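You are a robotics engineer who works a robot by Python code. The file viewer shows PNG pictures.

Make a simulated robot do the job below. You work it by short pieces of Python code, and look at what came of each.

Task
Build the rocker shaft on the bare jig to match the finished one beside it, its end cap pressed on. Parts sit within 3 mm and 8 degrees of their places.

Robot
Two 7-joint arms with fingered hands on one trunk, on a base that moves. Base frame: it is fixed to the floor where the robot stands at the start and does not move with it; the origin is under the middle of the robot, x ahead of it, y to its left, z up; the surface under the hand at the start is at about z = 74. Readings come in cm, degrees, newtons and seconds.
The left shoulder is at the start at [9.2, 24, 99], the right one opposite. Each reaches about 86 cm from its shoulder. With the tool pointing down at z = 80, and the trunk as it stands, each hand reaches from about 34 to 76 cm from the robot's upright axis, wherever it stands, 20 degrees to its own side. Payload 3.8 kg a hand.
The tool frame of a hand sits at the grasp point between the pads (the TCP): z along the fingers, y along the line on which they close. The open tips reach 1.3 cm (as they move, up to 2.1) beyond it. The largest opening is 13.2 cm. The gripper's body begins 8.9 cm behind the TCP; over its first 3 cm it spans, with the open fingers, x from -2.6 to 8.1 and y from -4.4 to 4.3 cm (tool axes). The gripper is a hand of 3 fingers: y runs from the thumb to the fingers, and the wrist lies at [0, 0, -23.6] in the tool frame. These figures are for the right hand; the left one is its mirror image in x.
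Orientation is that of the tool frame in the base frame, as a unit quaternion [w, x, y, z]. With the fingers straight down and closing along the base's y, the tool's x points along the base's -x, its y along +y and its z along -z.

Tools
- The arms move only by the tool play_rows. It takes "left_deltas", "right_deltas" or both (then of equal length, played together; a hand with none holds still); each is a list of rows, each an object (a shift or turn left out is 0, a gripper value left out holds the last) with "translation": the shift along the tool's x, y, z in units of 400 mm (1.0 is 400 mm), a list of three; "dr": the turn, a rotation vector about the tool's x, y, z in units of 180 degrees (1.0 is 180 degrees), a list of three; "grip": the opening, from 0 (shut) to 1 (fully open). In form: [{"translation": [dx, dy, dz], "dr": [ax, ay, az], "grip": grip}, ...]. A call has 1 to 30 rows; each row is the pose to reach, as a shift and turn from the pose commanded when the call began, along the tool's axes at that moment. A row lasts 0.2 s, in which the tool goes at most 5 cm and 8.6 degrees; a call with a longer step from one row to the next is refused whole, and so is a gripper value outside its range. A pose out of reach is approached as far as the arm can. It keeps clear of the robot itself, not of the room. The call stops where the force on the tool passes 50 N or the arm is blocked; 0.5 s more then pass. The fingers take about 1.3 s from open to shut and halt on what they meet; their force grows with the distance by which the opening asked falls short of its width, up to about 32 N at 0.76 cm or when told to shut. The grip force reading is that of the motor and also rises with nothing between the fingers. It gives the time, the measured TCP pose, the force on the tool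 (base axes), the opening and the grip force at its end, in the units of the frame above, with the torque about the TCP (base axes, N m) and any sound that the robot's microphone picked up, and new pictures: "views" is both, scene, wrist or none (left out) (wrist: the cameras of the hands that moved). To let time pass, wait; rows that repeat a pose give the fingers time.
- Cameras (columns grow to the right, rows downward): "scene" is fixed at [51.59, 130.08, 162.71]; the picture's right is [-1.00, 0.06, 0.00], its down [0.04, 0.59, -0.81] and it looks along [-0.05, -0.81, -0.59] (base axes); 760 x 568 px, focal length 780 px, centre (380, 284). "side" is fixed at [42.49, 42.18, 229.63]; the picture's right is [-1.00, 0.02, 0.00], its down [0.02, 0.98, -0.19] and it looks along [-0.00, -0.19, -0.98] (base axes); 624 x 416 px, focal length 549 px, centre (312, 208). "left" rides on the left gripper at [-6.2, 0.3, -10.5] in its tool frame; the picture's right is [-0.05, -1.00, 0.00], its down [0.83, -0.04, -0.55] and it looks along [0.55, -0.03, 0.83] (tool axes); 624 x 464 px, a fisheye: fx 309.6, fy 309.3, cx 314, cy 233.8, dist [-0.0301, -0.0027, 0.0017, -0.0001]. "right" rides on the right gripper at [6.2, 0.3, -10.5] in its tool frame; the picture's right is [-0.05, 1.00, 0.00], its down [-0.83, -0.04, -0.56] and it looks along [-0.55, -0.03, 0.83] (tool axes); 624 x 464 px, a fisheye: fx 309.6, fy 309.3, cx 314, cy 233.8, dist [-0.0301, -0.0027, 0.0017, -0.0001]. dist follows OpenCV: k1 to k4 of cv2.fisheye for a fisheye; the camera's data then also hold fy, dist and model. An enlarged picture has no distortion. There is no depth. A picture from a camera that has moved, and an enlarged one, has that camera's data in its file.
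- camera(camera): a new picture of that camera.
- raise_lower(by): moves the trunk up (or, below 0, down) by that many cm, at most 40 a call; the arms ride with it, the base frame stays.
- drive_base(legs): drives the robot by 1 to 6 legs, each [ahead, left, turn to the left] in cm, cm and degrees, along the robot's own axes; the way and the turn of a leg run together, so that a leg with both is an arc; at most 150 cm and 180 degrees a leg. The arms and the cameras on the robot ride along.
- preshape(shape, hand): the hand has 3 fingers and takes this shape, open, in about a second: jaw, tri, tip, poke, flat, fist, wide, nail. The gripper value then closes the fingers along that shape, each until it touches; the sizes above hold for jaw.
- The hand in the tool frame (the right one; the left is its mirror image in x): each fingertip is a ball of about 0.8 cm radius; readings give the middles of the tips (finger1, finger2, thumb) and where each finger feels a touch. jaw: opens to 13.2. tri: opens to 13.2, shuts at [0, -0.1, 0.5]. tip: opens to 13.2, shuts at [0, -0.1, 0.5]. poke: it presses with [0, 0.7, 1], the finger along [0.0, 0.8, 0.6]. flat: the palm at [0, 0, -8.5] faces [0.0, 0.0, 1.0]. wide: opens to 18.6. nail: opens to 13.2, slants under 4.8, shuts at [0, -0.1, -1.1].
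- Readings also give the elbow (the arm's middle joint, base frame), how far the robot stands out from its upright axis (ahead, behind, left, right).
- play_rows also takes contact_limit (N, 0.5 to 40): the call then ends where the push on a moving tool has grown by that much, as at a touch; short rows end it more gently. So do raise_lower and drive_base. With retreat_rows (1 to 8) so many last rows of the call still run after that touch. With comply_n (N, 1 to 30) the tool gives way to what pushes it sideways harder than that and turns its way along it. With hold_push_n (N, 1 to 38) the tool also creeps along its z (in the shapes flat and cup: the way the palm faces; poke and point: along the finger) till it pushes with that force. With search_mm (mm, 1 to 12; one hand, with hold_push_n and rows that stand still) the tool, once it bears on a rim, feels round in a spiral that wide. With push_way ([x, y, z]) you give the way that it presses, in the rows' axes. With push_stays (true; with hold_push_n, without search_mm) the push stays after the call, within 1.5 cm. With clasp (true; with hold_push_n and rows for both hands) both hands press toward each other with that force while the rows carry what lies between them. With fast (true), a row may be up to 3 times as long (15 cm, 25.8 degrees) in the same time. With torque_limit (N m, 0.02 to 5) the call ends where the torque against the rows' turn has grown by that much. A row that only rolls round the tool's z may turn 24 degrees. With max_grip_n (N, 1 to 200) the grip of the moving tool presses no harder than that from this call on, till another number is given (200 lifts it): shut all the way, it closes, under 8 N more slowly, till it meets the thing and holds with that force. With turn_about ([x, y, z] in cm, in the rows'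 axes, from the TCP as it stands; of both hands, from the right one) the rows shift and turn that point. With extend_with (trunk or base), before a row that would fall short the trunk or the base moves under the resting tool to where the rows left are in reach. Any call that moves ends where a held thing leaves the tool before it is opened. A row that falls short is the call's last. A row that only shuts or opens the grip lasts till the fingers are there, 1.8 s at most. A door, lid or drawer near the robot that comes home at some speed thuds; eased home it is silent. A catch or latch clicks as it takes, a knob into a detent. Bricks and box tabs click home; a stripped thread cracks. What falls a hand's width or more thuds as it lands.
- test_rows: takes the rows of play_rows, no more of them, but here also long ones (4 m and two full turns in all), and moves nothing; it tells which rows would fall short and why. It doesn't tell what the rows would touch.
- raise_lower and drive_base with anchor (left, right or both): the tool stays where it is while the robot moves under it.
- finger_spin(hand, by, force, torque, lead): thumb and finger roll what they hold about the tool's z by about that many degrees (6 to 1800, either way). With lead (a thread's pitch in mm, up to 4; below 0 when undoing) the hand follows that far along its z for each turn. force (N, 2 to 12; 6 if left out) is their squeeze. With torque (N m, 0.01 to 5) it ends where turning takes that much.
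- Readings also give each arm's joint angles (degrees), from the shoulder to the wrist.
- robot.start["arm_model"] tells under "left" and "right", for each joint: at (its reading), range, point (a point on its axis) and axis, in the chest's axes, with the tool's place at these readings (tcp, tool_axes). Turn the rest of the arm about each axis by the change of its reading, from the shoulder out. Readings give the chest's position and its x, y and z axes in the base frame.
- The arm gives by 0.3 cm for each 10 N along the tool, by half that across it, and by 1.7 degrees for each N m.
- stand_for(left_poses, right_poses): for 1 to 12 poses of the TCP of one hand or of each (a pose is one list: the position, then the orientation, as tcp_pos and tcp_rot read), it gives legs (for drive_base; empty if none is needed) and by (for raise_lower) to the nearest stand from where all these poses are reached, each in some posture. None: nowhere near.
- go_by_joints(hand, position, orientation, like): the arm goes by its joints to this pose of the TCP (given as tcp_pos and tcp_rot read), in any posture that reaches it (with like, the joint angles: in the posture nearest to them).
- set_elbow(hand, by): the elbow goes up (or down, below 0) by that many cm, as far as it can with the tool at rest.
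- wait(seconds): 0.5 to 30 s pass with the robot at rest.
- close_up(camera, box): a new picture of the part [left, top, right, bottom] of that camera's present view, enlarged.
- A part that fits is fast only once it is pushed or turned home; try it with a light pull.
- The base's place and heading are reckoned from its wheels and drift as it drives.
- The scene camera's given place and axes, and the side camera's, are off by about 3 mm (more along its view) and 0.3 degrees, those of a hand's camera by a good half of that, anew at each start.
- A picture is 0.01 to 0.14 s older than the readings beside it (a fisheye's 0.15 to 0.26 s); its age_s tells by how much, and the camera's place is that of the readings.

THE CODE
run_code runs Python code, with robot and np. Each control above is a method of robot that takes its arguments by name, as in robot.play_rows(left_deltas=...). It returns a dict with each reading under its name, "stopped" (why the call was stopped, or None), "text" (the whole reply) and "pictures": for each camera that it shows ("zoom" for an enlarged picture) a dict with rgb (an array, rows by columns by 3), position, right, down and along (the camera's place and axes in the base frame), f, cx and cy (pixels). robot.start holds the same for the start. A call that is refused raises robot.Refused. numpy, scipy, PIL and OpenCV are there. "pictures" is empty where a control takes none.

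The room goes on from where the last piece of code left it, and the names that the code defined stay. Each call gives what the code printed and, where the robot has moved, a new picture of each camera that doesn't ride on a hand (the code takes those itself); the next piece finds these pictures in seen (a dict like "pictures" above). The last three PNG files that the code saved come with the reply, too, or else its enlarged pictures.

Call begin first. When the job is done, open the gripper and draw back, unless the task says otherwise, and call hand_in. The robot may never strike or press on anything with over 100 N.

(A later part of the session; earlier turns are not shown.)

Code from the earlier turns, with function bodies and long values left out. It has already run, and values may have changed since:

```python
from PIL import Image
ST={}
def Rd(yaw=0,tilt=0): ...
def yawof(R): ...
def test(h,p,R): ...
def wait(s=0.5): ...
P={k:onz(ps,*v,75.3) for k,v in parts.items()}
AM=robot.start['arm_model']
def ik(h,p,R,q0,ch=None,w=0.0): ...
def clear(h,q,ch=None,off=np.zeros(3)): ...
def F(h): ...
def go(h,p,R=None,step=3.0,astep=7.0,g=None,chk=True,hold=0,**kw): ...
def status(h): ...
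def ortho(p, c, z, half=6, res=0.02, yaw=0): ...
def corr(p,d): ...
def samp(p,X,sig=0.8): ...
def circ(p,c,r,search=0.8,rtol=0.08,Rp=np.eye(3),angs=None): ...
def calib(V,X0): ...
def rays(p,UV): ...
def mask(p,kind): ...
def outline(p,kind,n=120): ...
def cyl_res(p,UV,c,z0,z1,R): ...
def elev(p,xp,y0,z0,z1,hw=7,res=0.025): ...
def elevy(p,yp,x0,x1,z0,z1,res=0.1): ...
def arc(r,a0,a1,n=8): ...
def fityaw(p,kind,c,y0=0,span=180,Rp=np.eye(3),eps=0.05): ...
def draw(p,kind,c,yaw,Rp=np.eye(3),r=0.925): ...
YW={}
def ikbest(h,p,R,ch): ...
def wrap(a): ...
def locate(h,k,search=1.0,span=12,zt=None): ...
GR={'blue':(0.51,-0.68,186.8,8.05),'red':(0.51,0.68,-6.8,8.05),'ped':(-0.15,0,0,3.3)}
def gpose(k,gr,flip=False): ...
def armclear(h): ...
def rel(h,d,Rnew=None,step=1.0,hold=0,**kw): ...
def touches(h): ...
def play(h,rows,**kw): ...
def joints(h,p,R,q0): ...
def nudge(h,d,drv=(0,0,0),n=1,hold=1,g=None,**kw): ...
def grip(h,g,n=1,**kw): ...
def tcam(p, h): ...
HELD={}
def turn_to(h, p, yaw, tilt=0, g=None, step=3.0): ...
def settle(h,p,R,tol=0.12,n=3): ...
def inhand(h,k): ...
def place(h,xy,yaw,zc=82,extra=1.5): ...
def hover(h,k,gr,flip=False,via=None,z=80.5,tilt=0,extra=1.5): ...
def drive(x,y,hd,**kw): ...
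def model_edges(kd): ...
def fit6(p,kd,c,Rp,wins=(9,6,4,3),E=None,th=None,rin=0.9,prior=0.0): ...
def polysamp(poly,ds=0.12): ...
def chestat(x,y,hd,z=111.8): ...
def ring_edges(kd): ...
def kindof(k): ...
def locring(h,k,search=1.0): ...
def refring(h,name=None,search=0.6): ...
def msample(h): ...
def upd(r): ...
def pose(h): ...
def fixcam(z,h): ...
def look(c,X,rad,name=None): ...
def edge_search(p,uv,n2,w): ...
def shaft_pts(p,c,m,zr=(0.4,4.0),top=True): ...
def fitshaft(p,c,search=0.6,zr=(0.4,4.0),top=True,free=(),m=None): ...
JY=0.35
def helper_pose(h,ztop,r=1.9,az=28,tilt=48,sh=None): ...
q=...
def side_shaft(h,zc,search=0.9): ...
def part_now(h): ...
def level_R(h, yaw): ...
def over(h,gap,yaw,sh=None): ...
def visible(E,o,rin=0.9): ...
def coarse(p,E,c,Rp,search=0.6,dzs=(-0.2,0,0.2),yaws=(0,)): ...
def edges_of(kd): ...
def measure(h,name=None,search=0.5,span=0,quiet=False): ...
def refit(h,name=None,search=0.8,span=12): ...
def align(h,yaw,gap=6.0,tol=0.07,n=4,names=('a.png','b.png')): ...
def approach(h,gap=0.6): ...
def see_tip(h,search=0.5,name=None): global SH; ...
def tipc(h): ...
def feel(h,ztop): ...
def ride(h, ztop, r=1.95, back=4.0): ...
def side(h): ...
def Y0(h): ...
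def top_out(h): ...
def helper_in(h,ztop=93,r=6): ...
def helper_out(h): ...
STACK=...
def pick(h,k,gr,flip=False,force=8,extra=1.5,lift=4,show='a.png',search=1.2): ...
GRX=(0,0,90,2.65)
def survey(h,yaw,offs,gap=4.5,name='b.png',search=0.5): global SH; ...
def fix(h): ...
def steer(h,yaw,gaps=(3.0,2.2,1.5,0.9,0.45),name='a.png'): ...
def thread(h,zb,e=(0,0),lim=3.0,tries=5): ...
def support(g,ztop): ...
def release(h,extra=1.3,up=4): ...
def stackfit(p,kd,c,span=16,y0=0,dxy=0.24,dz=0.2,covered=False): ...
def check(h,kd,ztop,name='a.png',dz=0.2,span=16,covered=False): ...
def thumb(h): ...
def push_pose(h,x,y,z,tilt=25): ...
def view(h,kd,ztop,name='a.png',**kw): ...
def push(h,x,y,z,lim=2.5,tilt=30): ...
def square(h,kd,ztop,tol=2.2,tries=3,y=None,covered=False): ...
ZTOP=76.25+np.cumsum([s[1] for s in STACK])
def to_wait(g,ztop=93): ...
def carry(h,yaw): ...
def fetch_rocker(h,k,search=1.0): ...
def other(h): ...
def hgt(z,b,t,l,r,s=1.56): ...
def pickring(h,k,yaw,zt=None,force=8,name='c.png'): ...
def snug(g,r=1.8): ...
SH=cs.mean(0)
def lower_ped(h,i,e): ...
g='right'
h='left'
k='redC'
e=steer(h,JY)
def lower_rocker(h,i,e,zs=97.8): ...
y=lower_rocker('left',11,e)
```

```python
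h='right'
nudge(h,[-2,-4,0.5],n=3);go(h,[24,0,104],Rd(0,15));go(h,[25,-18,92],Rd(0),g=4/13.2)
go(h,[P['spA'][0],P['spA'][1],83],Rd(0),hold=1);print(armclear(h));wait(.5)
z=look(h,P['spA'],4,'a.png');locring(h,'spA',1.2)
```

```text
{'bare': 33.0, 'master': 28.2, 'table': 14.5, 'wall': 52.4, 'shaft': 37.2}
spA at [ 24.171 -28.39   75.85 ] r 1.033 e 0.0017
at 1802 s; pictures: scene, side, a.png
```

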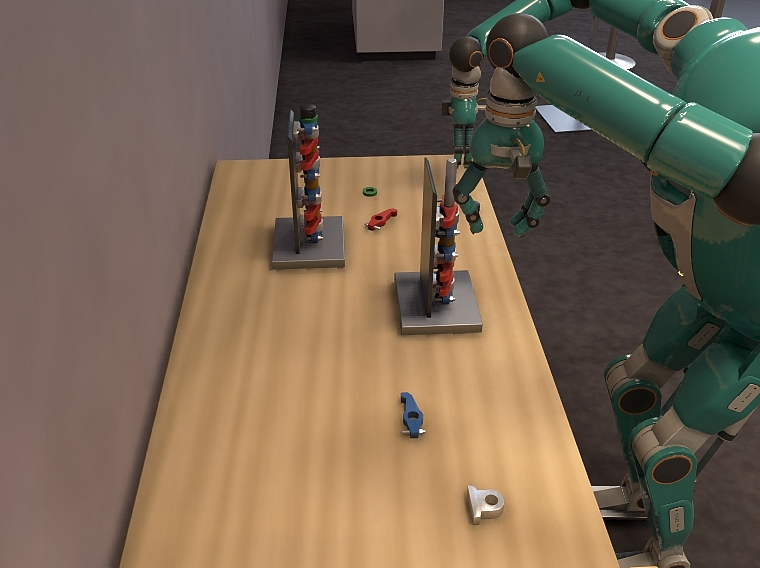

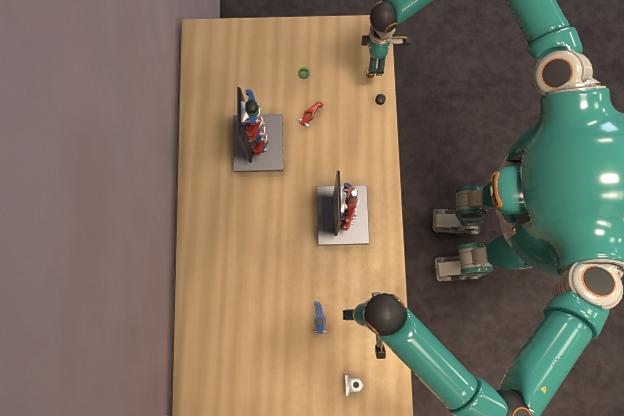

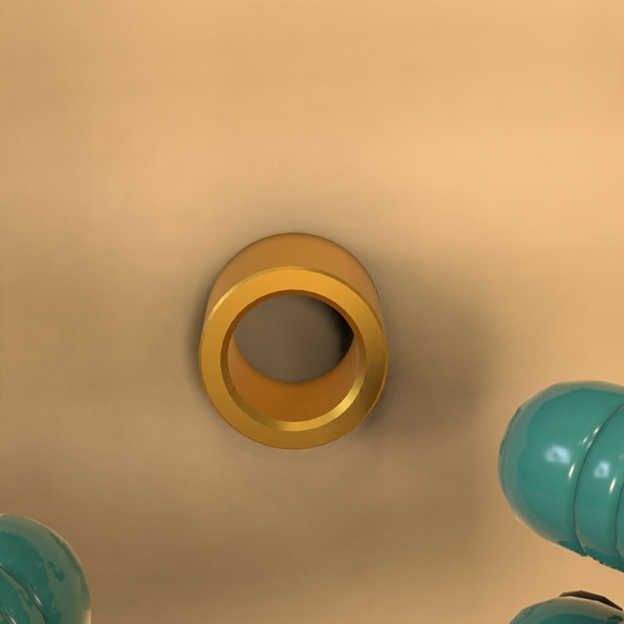

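```python
pickring(h,'spA',0)
carry(h,0);e=steer(h,0);print(e)
```

```text
spA at [ 24.088 -28.444  75.85 ] r 1.035 e 0.0020
spA at [ 24.078 -28.428  75.85 ] r 1.035 e 0.0019
STOPPED stopped in row 12 (right hand): the force on the tool changed by as much as was asked; the [ 23.99 -28.72  75.56] [-0.1  0.4  0.6]
spA at [ 24.121 -28.469  75.85 ] r 1.043 e 0.0020
grip offset [0.127 0.123]
spA at [ 24.018 -28.44   75.85 ] r 1.027 e 0.0016
grip w 1.81 f 5.5 [[0.81, 1.32, 0.54], [-0.82, 1.2, 0.63], [-0.1, -1.2, 0.43]]
in hand [ 0.109  0.185 -0.206] axis [0.5 0.9] yaw rel 0.2 e 0.28
in hand [ 0.087  0.125 -0.255] axis [-1.1 -0.7] yaw rel -1.9 e 0.47
in hand [ 0.085  0.124 -0.251] axis [-1.1 -0.8] yaw rel -1.9 e 0.28
  gap 2.89 off [-0.028  0.01 ] tilt [0.3 0.3] yaw -2.2
  gap 2.30 off [-0.097  0.009] tilt [-0.2 -0.3] yaw -1.8
  gap 1.50 off [ 0.008 -0.061] tilt [-0.2 -0.3] yaw -1.8
  gap 0.95 off [0.013 0.004] tilt [-0.2 -0.3] yaw -1.8
  gap 0.46 off [-0.012 -0.011] tilt [-0.2 -0.3] yaw -1.8
[-0.012 -0.011]
at 1829 s; pictures: scene, side, c.png, a.png
```

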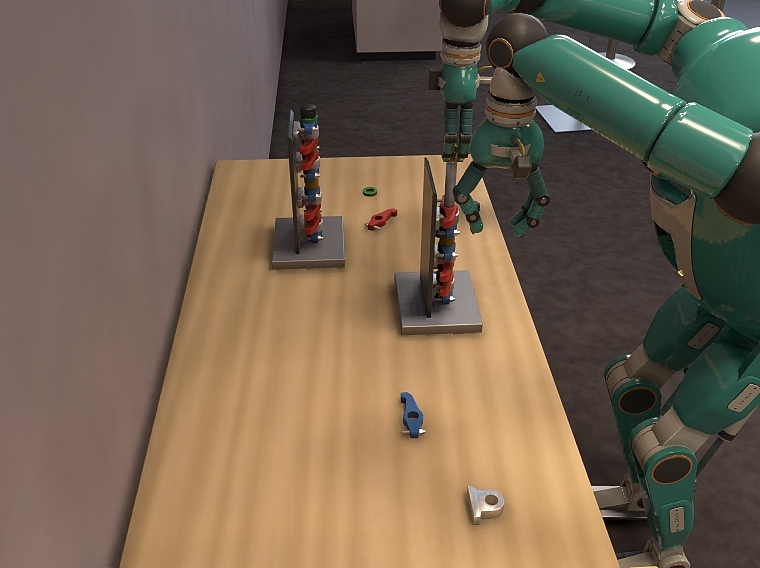

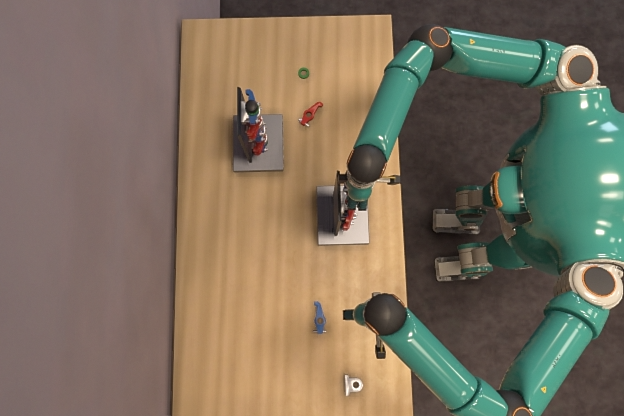

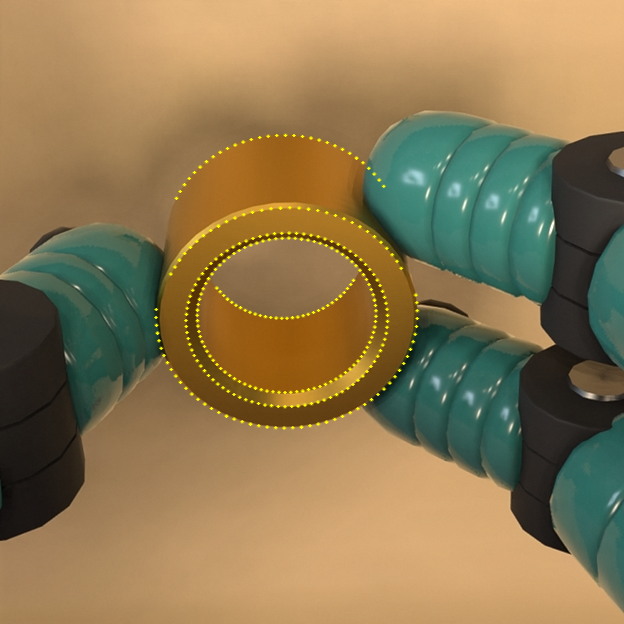

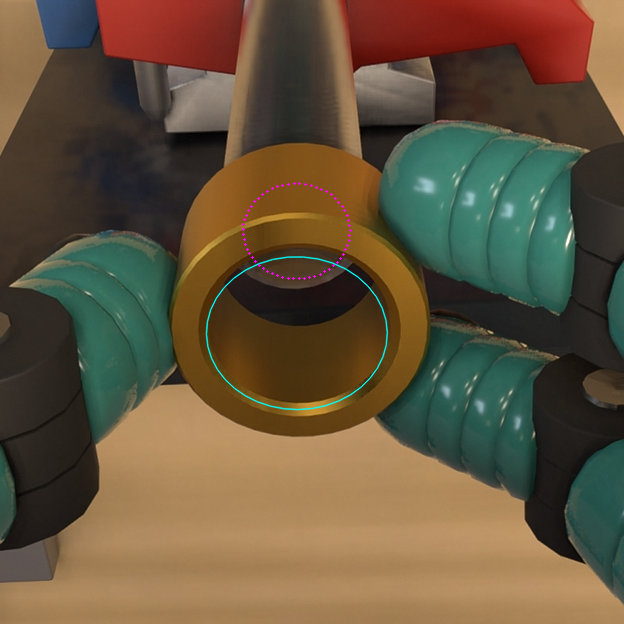

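```python
ok=thread(h,100.0,e*0.4,tries=6);print(ok)
if ok: ok=thread(h,ZTOP[11]+0.65,tries=5);print(ok)
assert ok
release(h,extra=1.6,up=11)
look('scene',[32,15,97],7,'b.png')
go(h,[30,SH[1]-22,108],Rd(0))
print(P['redB'],YW['redB'],gpose('redB',GRX,False),gpose('redB',GRX,True));status(h)
```

```text
bottom at [32.405 14.986 99.868] F [ 0.04  0.37 -0.32]
True
bottom at [32.395 15.026 96.548] F [-0.07  0.39 -0.23]
True
[ 42.743 -15.916  75.44 ] 145.0 (array([ 42.743, -15.916]), 235.0) (array([ 42.743, -15.916]), 415.0)
right [ 30.1   -6.88 107.94] yaw 0.23 z [ 0.004 -0.004 -1.   ] F [0.5 0.6 0.6] w 3.41 gf 0.0 q [109.5, 69.2, -68.2, 95.9, 105.7, -101.3, -36.5]
at 1847 s; pictures: scene, side, b.png
```

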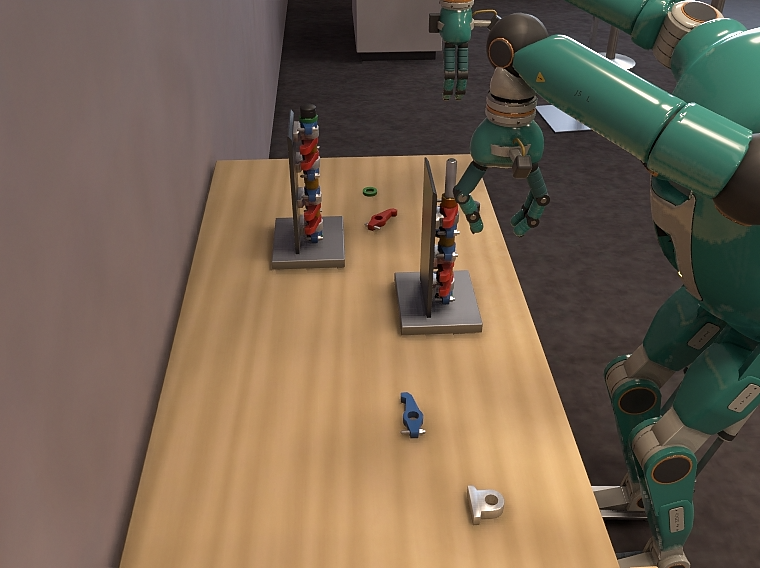

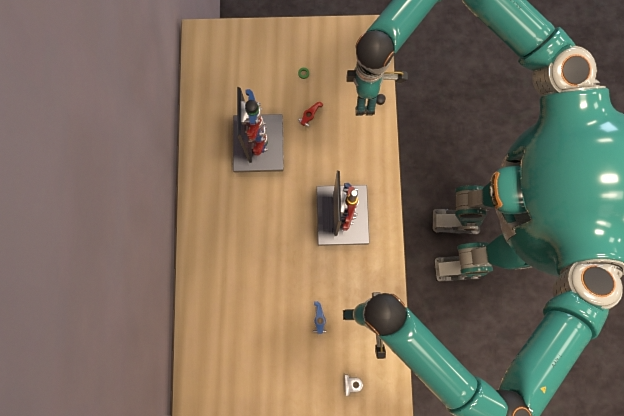

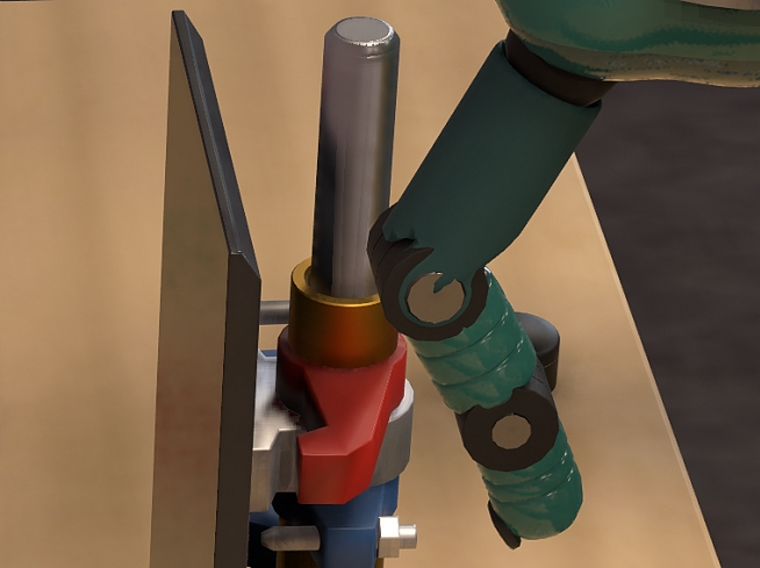

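```python
q0=np.array(ST['right_joint angles']);print(AM['right']['range'])
for yw in(55,0,-60,-90,-110,-125):
    q,err=ik(h,np.array([42.8,-15.5,75.6]),Rd(yw),q0 if yw>=0 else q);print(yw,q.round(0),round(err,2),clear(h,q))
for yw in(0,55,-125):
    print(yw,test(h,[42.8,-15.5,75.6],Rd(yw))['text'][:400])
for yw in(0,-30,-60,30):
    print('w',yw,test(h,[44,-29,73.7],Rd(yw))['text'][:400])
```

```text
[[-66.0, 170.0], [-23.0, 147.0], [-147.0, 147.0], [2.0, 144.0], [-164.0, 164.0], [-115.0, 115.0], [-172.0, 172.0]]
55 [  84.   46.  -79.   48.   91.  -72. -126.] 0.0 {'bare': 19.0, 'master': 6.2, 'table': 7.0, 'wall': 33.7, 'shaft': 24.9}
0 [ 84.  46. -79.  48.  92. -72. -71.] 0.0 {'bare': 19.0, 'master': 6.2, 'table': 7.0, 'wall': 33.7, 'shaft': 24.9}
-60 [ 84.  46. -79.  48.  92. -71. -11.] 0.0 {'bare': 19.0, 'master': 6.2, 'table': 7.0, 'wall': 33.7, 'shaft': 24.9}
-90 [ 84.  46. -80.  48.  92. -71.  19.] 0.0 {'bare': 19.0, 'master': 6.2, 'table': 7.0, 'wall': 33.7, 'shaft': 24.9}
-110 [ 84.  46. -80.  48.  92. -71.  39.] 0.0 {'bare': 19.0, 'master': 6.2, 'table': 7.0, 'wall': 33.7, 'shaft': 24.9}
-125 [ 84.  46. -80.  48.  92. -71.  54.] 0.0 {'bare': 19.0, 'master': 6.2, 'table': 7.0, 'wall': 33.7, 'shaft': 24.9}
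0 every row is in reach
right fingertips at the last pose, as now bent (base frame): [[41.4, -13.1, 75.2], [43.8, -13.1, 75.1], [42.6, -18.3, 75.3]]
55 every row is in reach
right fingertips at the last pose, as now bent (base frame): [[39.9, -15.2, 75.2], [41.3, -13.2, 75.1], [44.8, -17.2, 75.3]]
-125 every row is in reach
right fingertips at the last pose, as now bent (base frame): [[45.4, -16.1, 75.2], [44.0, -18.1, 75.1], [40.4, -14.1, 75.3]]
w 0 right hand would fall short: row 1 (row 1: the arm is stretched; short by 1.8 cm and 0.0 degrees; the last pose is in reach with the trunk moved by -10.0 cm; with extend_with the robot looks for a place from which the rows are in reach)
right fingertips at the last pose, as now bent (base frame): [[42.6, -26.6, 73.3], [45.0, -26.7, 73.2], [43.8, -31.8, 73.4]]
w -30 right hand would fall short: row 1 (row 1: the arm is stretched; short by 1.8 cm and 1.0 degrees; the last pose is in reach with the trunk moved by -10.0 cm; with extend_with the robot looks for a place from which the rows are in reach)
right fingertips at the last pose, as now bent (base frame): [[44.0, -26.4, 73.3], [46.1, -27.6, 73.2], [42.4, -31.5, 73.4]]
w -60 right hand would fall short: row 1 (row 1: the arm is stretched; short by 1.8 cm and 3.0 degrees; the last pose is in reach with the trunk moved by -10.0 cm; with extend_with the robot looks for a place from which the rows are in reach)
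right fingertips at the last pose, as now bent (base frame): [[45.3, -26.9, 73.3], [46.5, -28.9, 73.2], [41.4, -30.5, 73.4]]
w 30 right hand would fall short: row 1 (row 1: the arm is stretched; short by 1.7 cm and 1.0 degrees; the last pose is in reach with the trunk moved by -10.0 cm; with extend_with the robot looks for a place from which the rows are in reach)
right fingertips at the last pose, as now bent (base frame): [[41.5, -27.6, 73.3], [43.6, -26.4, 73.2], [45.1, -31.5, 73.4]]
at 1847 s; pictures: scene, side
```

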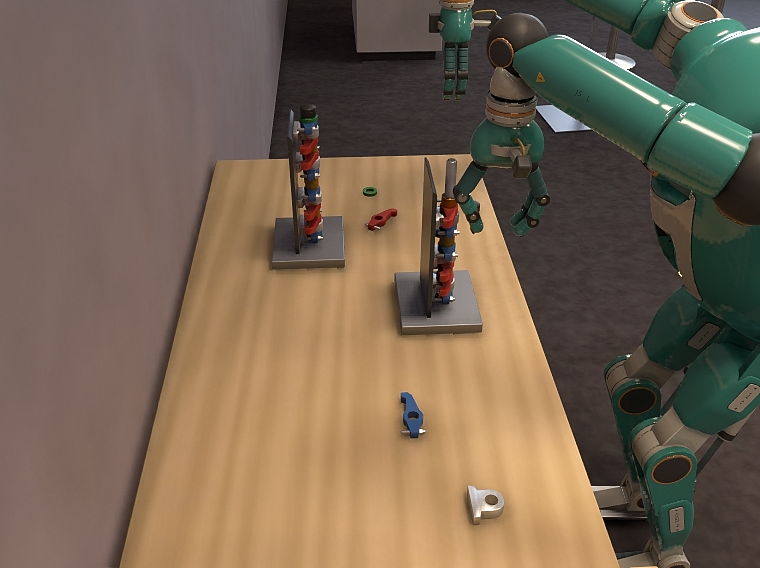

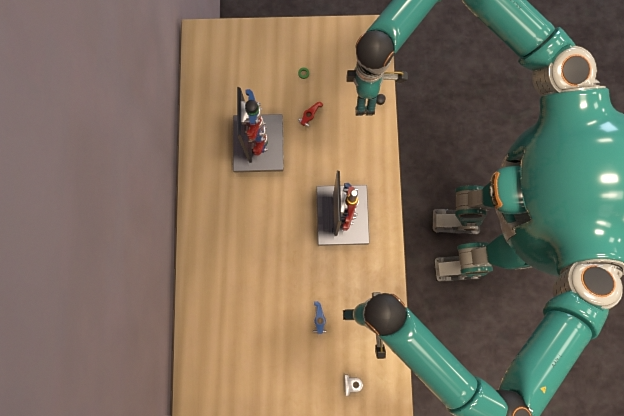

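```python
def turn_to(h,p,yaw,tilt=0,g=None,step=3.0):
    # go with the yaw unwrapped so that joint 7 stays in range
    p0,R0=pose(h);y0=yawof(R0);sg=1 if h=='left' else -1
    qq,_=ik(h,np.array(p,float),Rd(y0),np.array(ST[h+'_joint angles']))
    d=wrap(yaw-y0);opts=[x for x in(d,d-360,d+360) if abs(qq[6]+sg*x)<171]
    if not opts: raise Exception('joint 7 range %s %s'%(qq[6],d))
    d=min(opts,key=abs);n=int(np.ceil(max(abs(d),1)/150))
    for i in range(1,n+1):
        r=go(h,p0+(np.array(p)-p0)*i/n,Rd(y0+d*i/n,tilt*i/n),g=g,step=step)
    return r
k='redB';P[k]=np.array([42.8,-15.5,75.45])
hover(h,k,GRX,extra=1.7,via=[35,-14,92]);status(h)
Image.fromarray(locate(h,k,search=1.2)).save('a.png')
```

```text
{'bare': 20.2, 'master': 7.0, 'table': 17.6, 'wall': 33.6, 'shaft': 25.7}
{'bare': 18.8, 'master': 6.6, 'table': 11.8, 'wall': 34.1, 'shaft': 24.7}
right [ 42.54 -15.22  80.36] yaw -125.13 z [ 0.004  0.    -1.   ] F [0.2 0.6 0.1] w 4.19 gf 0.1 q [89.0, 51.6, -83.2, 56.1, 95.5, -73.1, 58.1]
redB at [ 43.024 -15.21   75.45 ] r 0.933 e 0.0029 yaw 144.0 s 7.1
at 1854 s; pictures: scene, side, a.png
```

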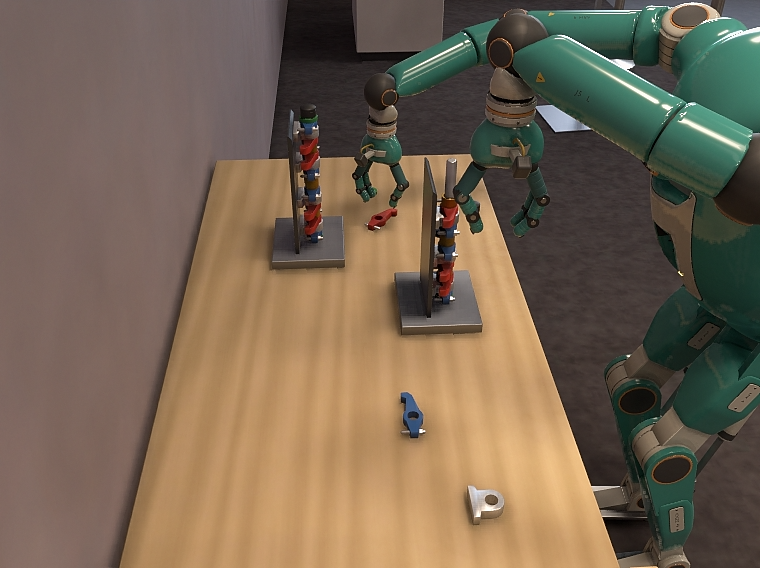

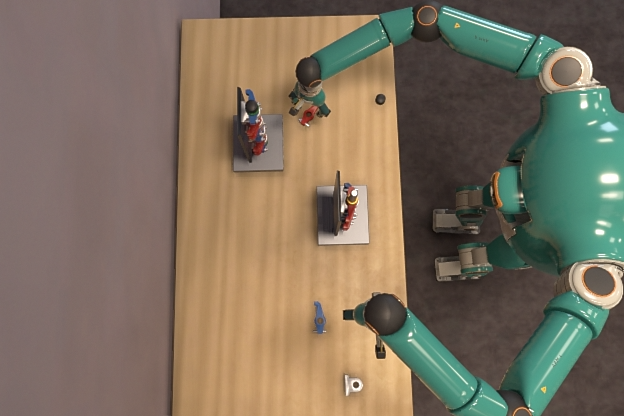

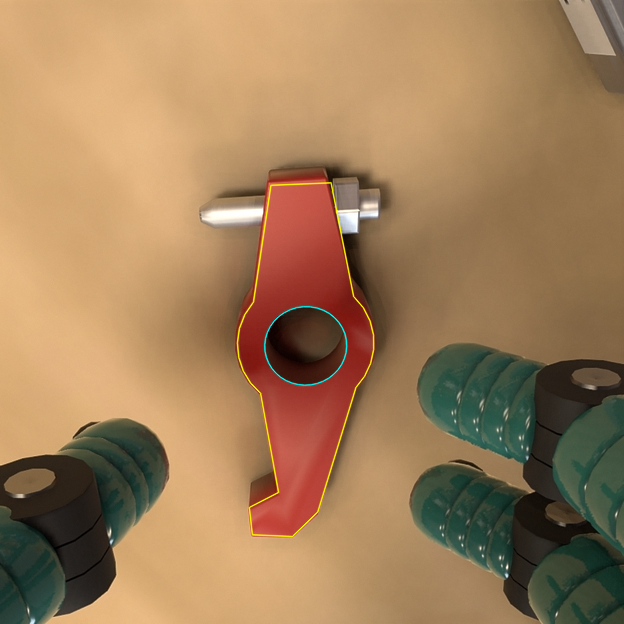

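```python
pick(h,k,GRX,extra=1.7,search=0.6,show='c.png');carry(h,JY);e=steer(h,JY);print(e);status(h)
```

```text
redB at [ 43.025 -15.21   75.45 ] r 0.933 e 0.0022 yaw 144.1 s 6.9
redB at [ 42.976 -15.302  75.45 ] r 0.931 e 0.0030 yaw 144.1 s 6.6
STOPPED stopped in row 11 (right hand): the force on the tool changed by as much as was asked; the [ 43.02 -15.26  75.5 ] [-0.3  0.4  0.3]
redB at [ 43.001 -15.306  75.45 ] r 0.930 e 0.0026 yaw 144.2 s 6.5
grip offset [-0.023 -0.011]
grip w 2.41 f 7.8 [[0.62, 1.55, 0.53], [-1.05, 1.68, 0.51], [-0.21, -1.31, 0.43]]
in hand [-0.006  0.246  0.042] axis [-0.3 -1.2] yaw rel -91.1 e 0.49
in hand [-0.021  0.292  0.028] axis [-0.6 -0.9] yaw rel -90.9 e 0.47
in hand [-0.008  0.297  0.002] axis [-0.8 -0.6] yaw rel -90.9 e 0.49
  gap 3.02 off [-0.001  0.172] tilt [0.1 0.3] yaw 0.9
  gap 2.27 off [0.05  0.029] tilt [ 0.1 -0.4] yaw 0.3
  gap 1.40 off [-0.01   0.019] tilt [ 0.1 -0.4] yaw 0.3
  gap 0.93 off [0.06  0.004] tilt [ 0.1 -0.4] yaw 0.3
  gap 0.48 off [-0.065  0.054] tilt [ 0.1 -0.4] yaw 0.3
[-0.065  0.054]
right [ 32.729  14.987 106.206] yaw 91.13 z [ 0.008  0.02  -1.   ] F [ 0.31 -0.19 -0.65] w 2.38 gf 8.0 q [115.7, 35.1, -71.1, 74.1, 101.5, -97.7, -115.5]
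at 1884 s; pictures: scene, side, c.png, a.png
```

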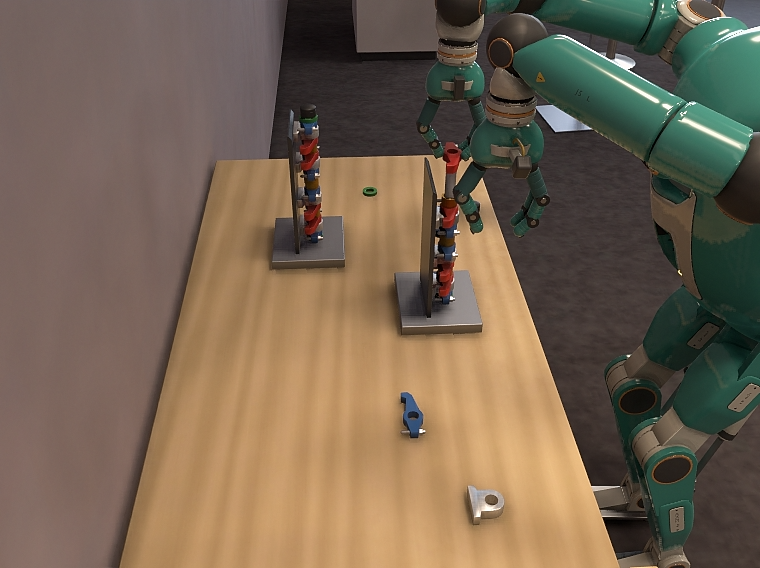

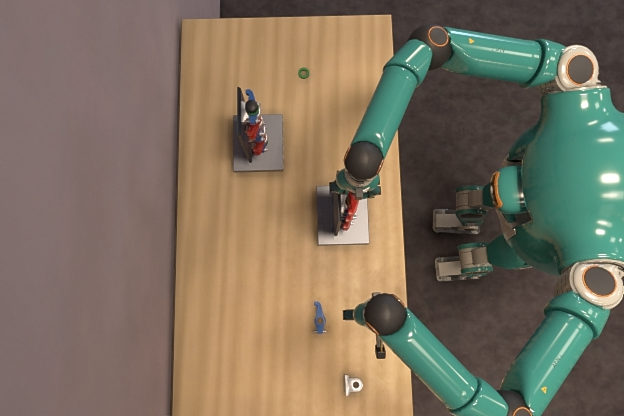

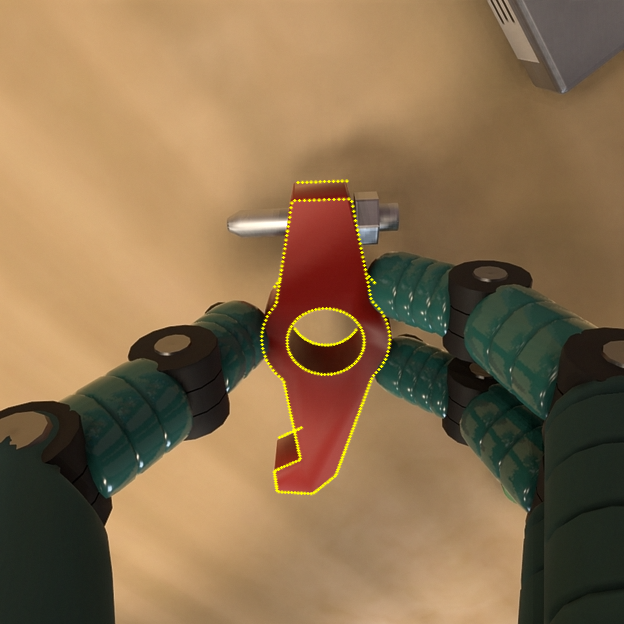

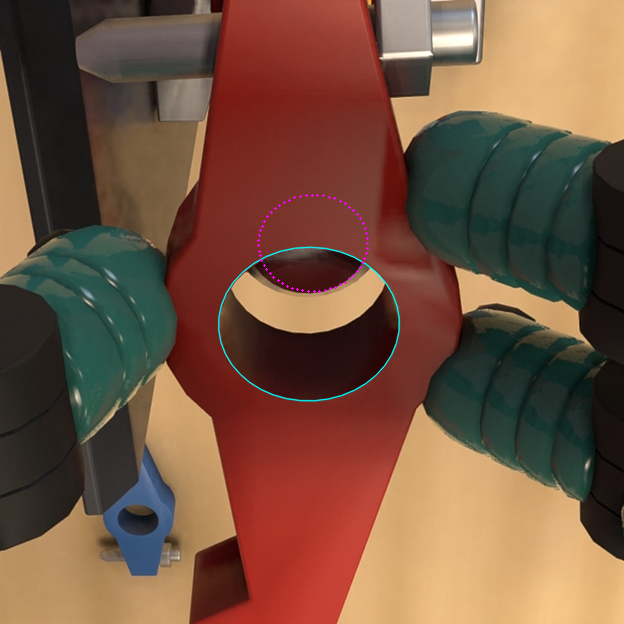

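```python
assert thread(h,102.2,e*0.4),'not threaded'
status(h);r=grip(h,(ST[h+'_grip_width']+1.3)/13.2,3);print(r['text'][-600:]);HELD.pop(h);nudge(h,[0,0,5],n=4);wait(.5)
look('scene',[32,15,99],7,'b.png')
turn_to(h,[24,8,109],0,15,g=0.73)
y,_,_=view(h,'red',ZTOP[13],'a.png',dz=0.4)
```

```text
STOPPED stopped in row 12 (right hand): the force on the tool changed by as much as was asked; the [ 32.61  14.84 104.67] [-0.2 -2.6 -0.8]
bottom at [ 32.31   14.851 103.256] F [-0.28 -2.78 -0.39]
bottom at [ 32.35   15.031 102.306] F [-0.1   0.22 -0.59]
right [ 32.65  15.02 103.71] yaw 91.13 z [ 0.008  0.02  -1.   ] F [-0.1   0.22 -0.59] w 2.38 gf 8.1 q [113.3, 35.2, -71.5, 76.0, 99.8, -95.8, -114.8]
 -0.08]
right_torque: [-0.01, 0.0, 0.0]
right_grip_width: 3.52
right_grasp_force: 0.0
right_shape: jaw
right_fingertips: [[1.26, 2.58, 0.48], [-1.12, 2.62, 0.44], [0.02, -2.82, 0.48]]
right_joint angles: [113.2, 35.2, -71.5, 76.1, 99.8, -95.7, -114.7]
right_elbow: [18.26, -11.18, 123.31]
right joints allow a turn about the tool's z of: [290.0, -50.0]
trunk travel left (down, up): [-44.7, 3.5]
robot x, y, heading: [-19.03, 14.73, 0.1]
stands out: [58.5, 28.0, 53.1, 32.9]
chest position: [-18.0, 14.98, 114.99]
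chest axes: [[0.9619, 0.0021, -0.2735], [-0.0022, 1.0, 0.0], [0.2735, 0.0006, 0.9619]]
red yaw -1.0 shift [-0.22  0.16  0.22] s 1.68
at 1900 s; pictures: scene, side, b.png, a.png
```

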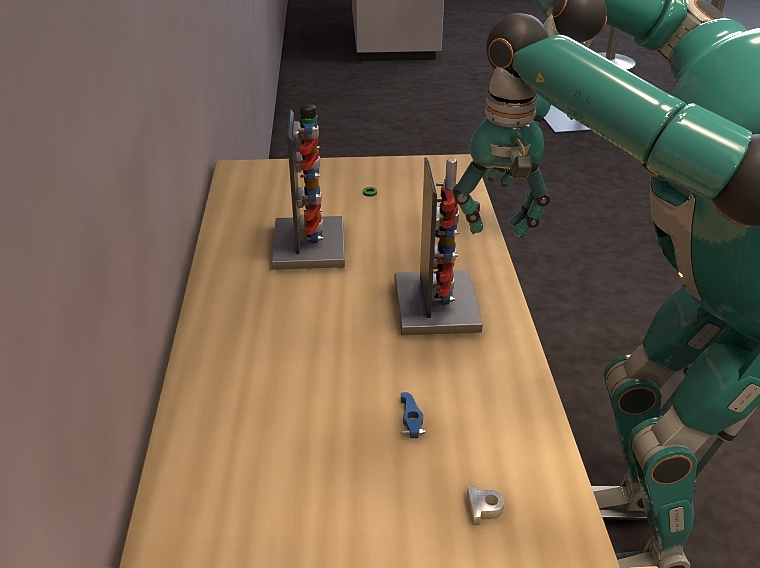

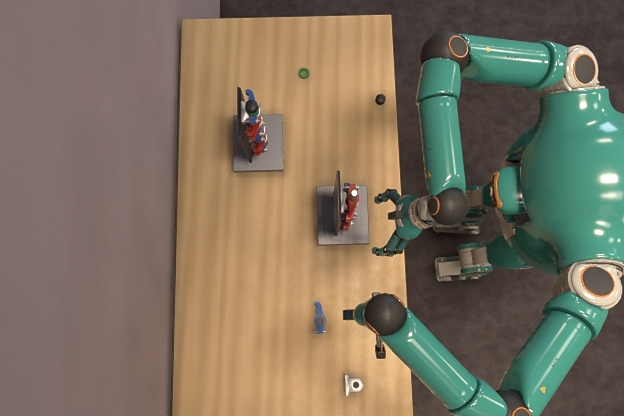

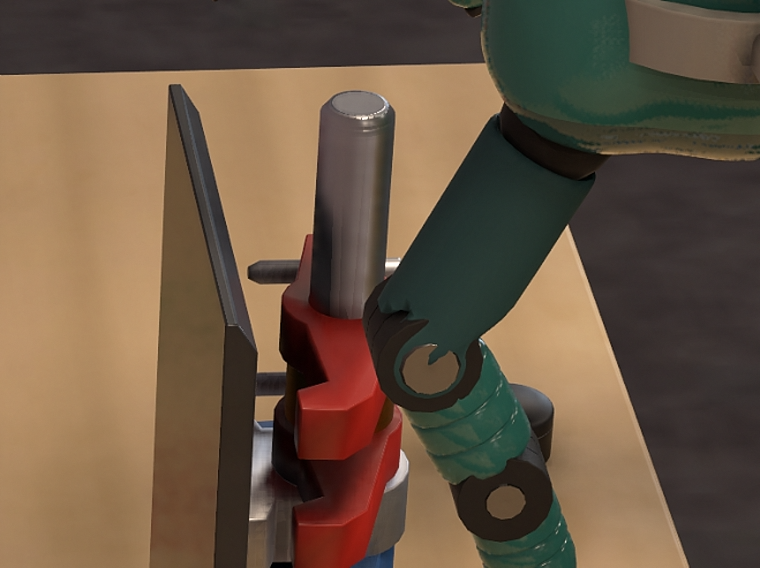

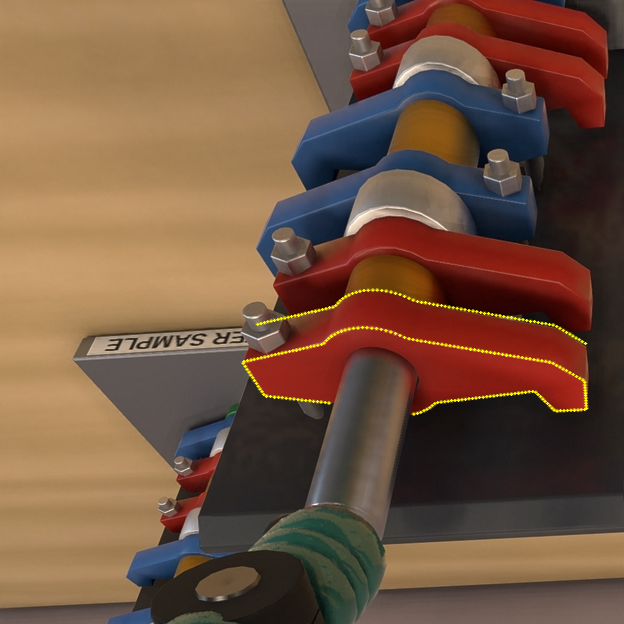

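```python
check('right','red',ZTOP[11],None,covered=True,dz=0.4)
nudge('right',[-2,-4,0.5],n=3);go('right',[25,-12,104],Rd(0))
h='left';k='pedB'
hover(h,k,GR['ped'],flip=True,via=[31,55,98]);pick(h,k,GR['ped'],flip=True,show='c.png')
carry(h,JY);e=steer(h,JY);print(e)
```

```text
red yaw 0.5 shift [0.   0.04 0.08] s 1.59
{'bare': 35.6, 'master': 61.1, 'table': 17.4, 'wall': 45.4, 'shaft': 40.6}
{'bare': 35.4, 'master': 61.4, 'table': 11.9, 'wall': 45.6, 'shaft': 40.6}
pedB at [31.118 61.582 75.85 ] r 0.934 e 0.0020 yaw 1.1 s 8.6
pedB at [31.105 61.628 75.85 ] r 0.931 e 0.0021 yaw 1.4 s 8.2
STOPPED stopped in row 12 (left hand): the force on the tool changed by as much as was asked; the  [30.95 61.55 75.36] [0.2 0.2 0.4]
pedB at [31.007 61.528 75.85 ] r 0.929 e 0.0022 yaw 1.0 s 8.4
grip offset [0.02  0.035]
grip w 2.86 f 7.1 [[-0.7, 1.58, 0.47], [1.07, 1.9, 0.45], [0.2, -1.58, 0.43]]
in hand [ 0.292  0.142 -0.375] axis [ 1.3 -0.3] yaw rel -178.4 e 0.26
in hand [ 0.354  0.114 -0.36 ] axis [ 2.9 -0.9] yaw rel -178.5 e 0.29
in hand [ 0.351  0.116 -0.365] axis [ 2.9 -0.9] yaw rel -178.5 e 0.30
  gap 3.03 off [-0.112  0.069] tilt [0.1 0.3] yaw 0.5
  gap 2.16 off [-0.013  0.056] tilt [-0.2  0.1] yaw 0.5
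  gap 1.48 off [-0.025 -0.057] tilt [-0.1  0.1] yaw 0.3
  gap 0.88 off [-0.06   0.013] tilt [-0.1  0.1] yaw 0.3
  gap 0.48 off [ 0.085 -0.004] tilt [-0.1  0.1] yaw 0.5
[ 0.085 -0.004]
at 1934 s; pictures: scene, side, c.png, a.png
```

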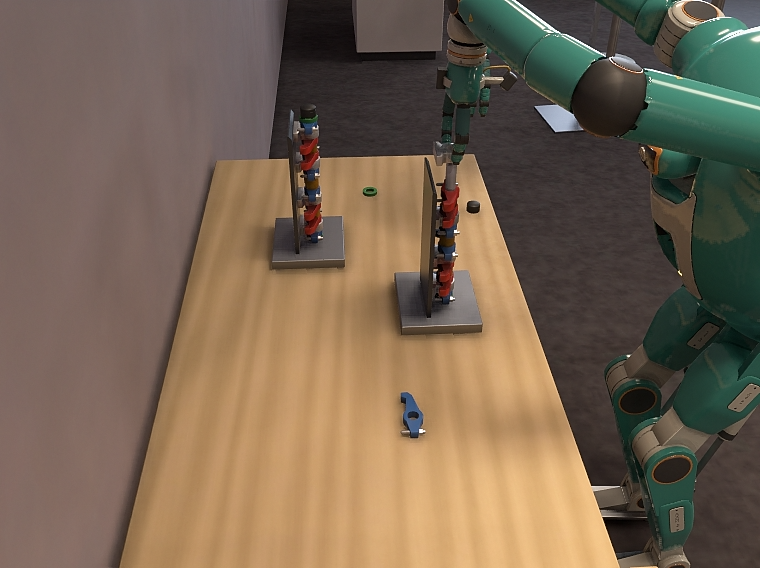

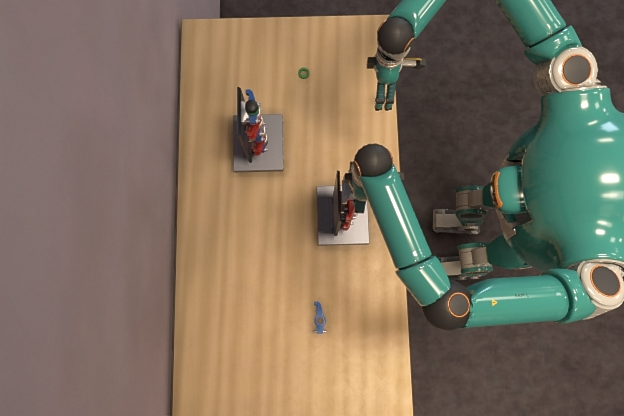

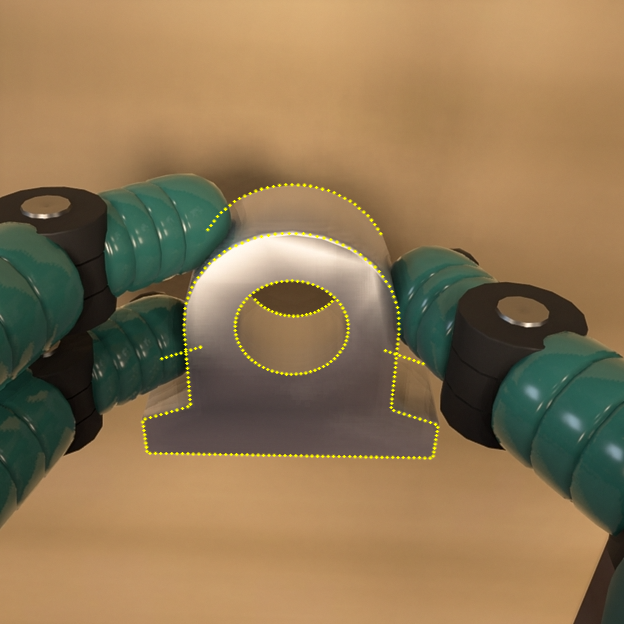

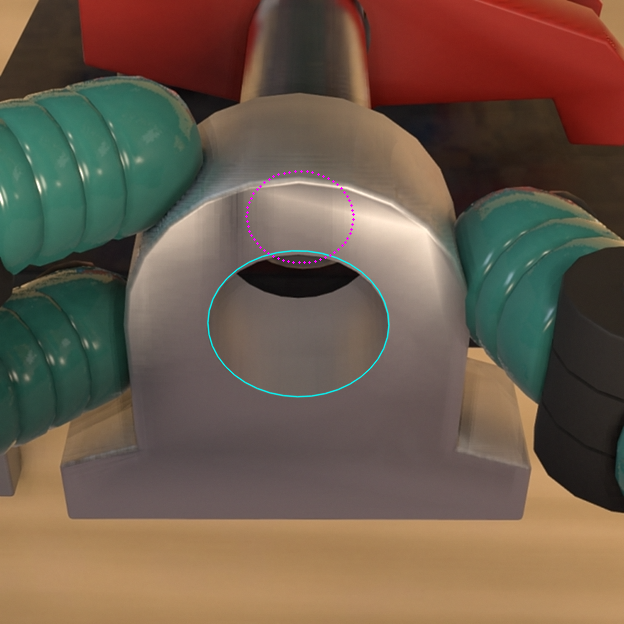

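```python
ok=thread(h,ZTOP[13]+0.65,e*0.4,tries=8);print(ok);assert ok
release(h,up=8);look('scene',[32,15,100],7,'b.png');top_out(h)
P['blueC']=P['blueC']+[-0.1,0.4,0];k='blueC'
hover(h,k,GRX,extra=1.7,via=[39,44,100]);pick(h,k,GRX,extra=1.7,search=1.0,show='c.png');carry(h,JY);e=steer(h,JY);print(e)
```

```text
bottom at [32.372 15.092 99.601] F [ 0.3   0.05 -0.77]
True
{'bare': 19.0, 'master': 42.0, 'table': 17.5, 'wall': 35.6, 'shaft': 24.6}
{'bare': 18.2, 'master': 41.8, 'table': 12.0, 'wall': 35.6, 'shaft': 24.2}
blueC at [40.458 44.562 75.45 ] r 0.936 e 0.0040 yaw -0.2 s 7.2
blueC at [40.448 44.6   75.45 ] r 0.932 e 0.0026 yaw -0.2 s 7.4
STOPPED stopped in row 12 (left hand): the force on the tool changed by as much as was asked; the  [40.46 44.57 75.38] [0.3 0.5 0.3]
blueC at [40.509 44.512 75.45 ] r 0.932 e 0.0039 yaw -0.2 s 7.0
grip offset [ 0.005 -0.014]
grip w 2.41 f 7.6 [[-0.73, 1.61, 0.47], [0.91, 1.6, 0.44], [-0.01, -1.28, 0.36]]
in hand [-0.032  0.242 -0.053] axis [0.2 0.2] yaw rel -87.5 e 0.45
in hand [-0.021  0.234 -0.06 ] axis [0.9 0.3] yaw rel -87.5 e 0.49
in hand [-0.024  0.235 -0.064] axis [1.  0.5] yaw rel -87.5 e 0.47
  gap 3.02 off [0.132 0.11 ] tilt [0.2 0.2] yaw 0.3
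  gap 2.21 off [-0.018 -0.045] tilt [0.2 0.2] yaw 0.3
  gap 1.48 off [-0.008 -0.025] tilt [0.2 0.2] yaw 0.3
  gap 0.94 off [-0.178 -0.005] tilt [0.2 0.2] yaw 0.3
  gap 0.41 off [0.097 0.045] tilt [0.2 0.2] yaw 0.3
[0.097 0.045]
at 1977 s; pictures: scene, side, b.png, c.png, a.png
```

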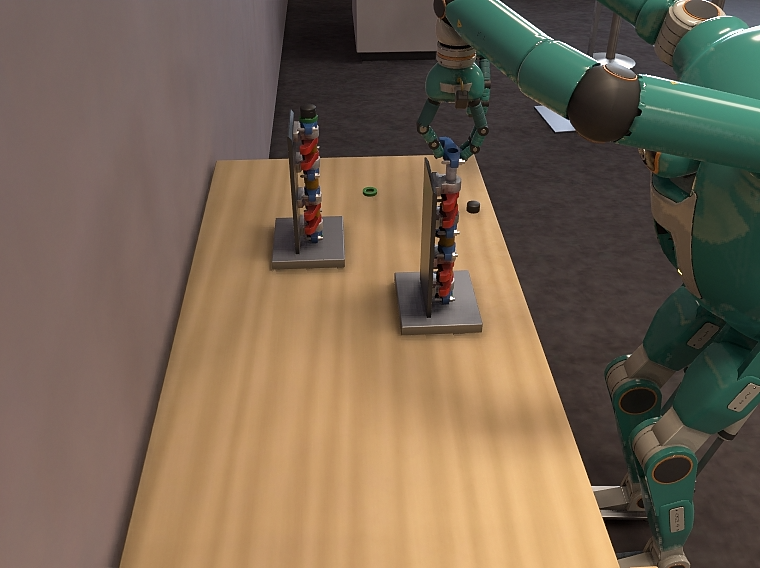

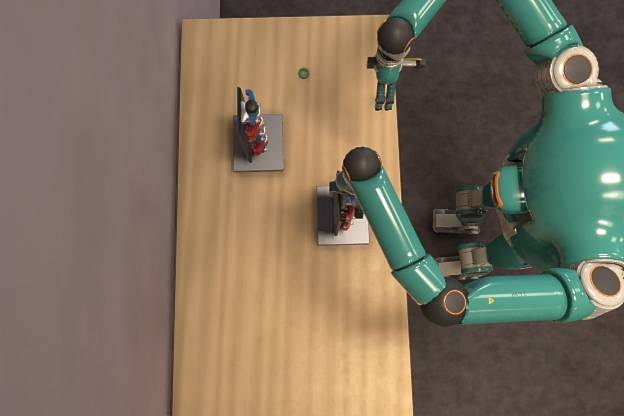

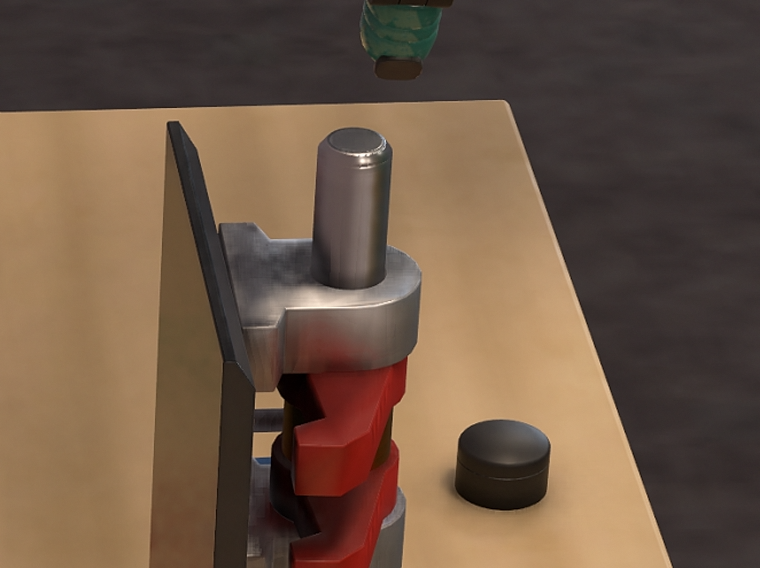

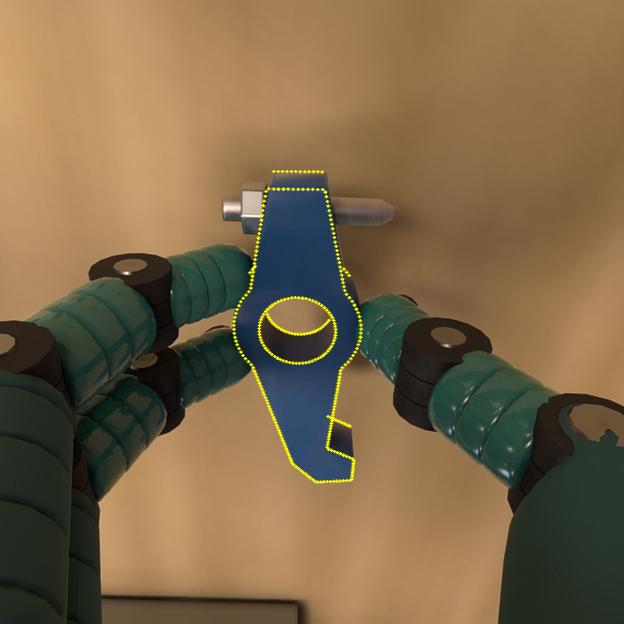

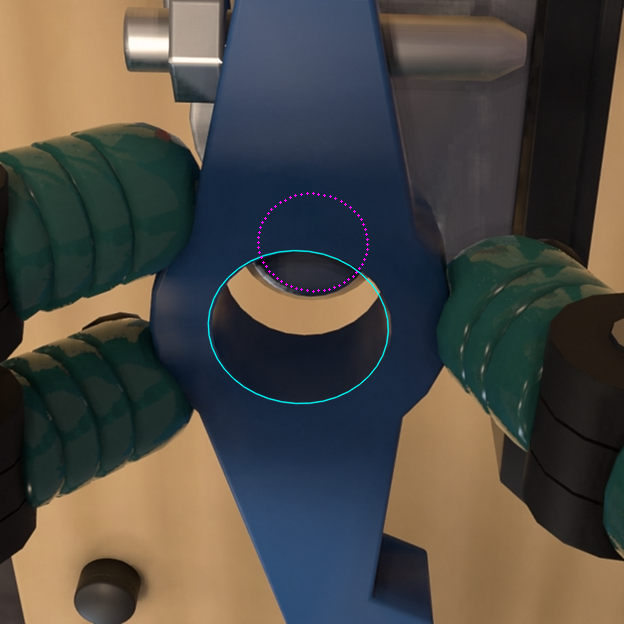

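```python
assert thread(h,102.1,e*0.8),'not threaded'
release(h,up=6)
look('scene',[32,15,101],7,'b.png')
go(h,[30,SH[1]+28,110],Rd(yawof(pose(h)[1])))
g='right';go(g,[24,4,111],Rd(0,15),g=0.73)
y,_,_=view(g,'blue',ZTOP[15],'a.png',dz=0.4)
check(g,'red',ZTOP[13],None,covered=True,dz=0.4)
```

```text
bottom at [ 32.361  15.27  102.166] F [-0.25  1.28 -0.01]
blue yaw 6.0 shift [-0.22  0.06  0.21] s 1.59
red yaw -2.5 shift [-0.2   0.08  0.32] s 1.58
at 1993 s; pictures: scene, side, b.png, a.png
```

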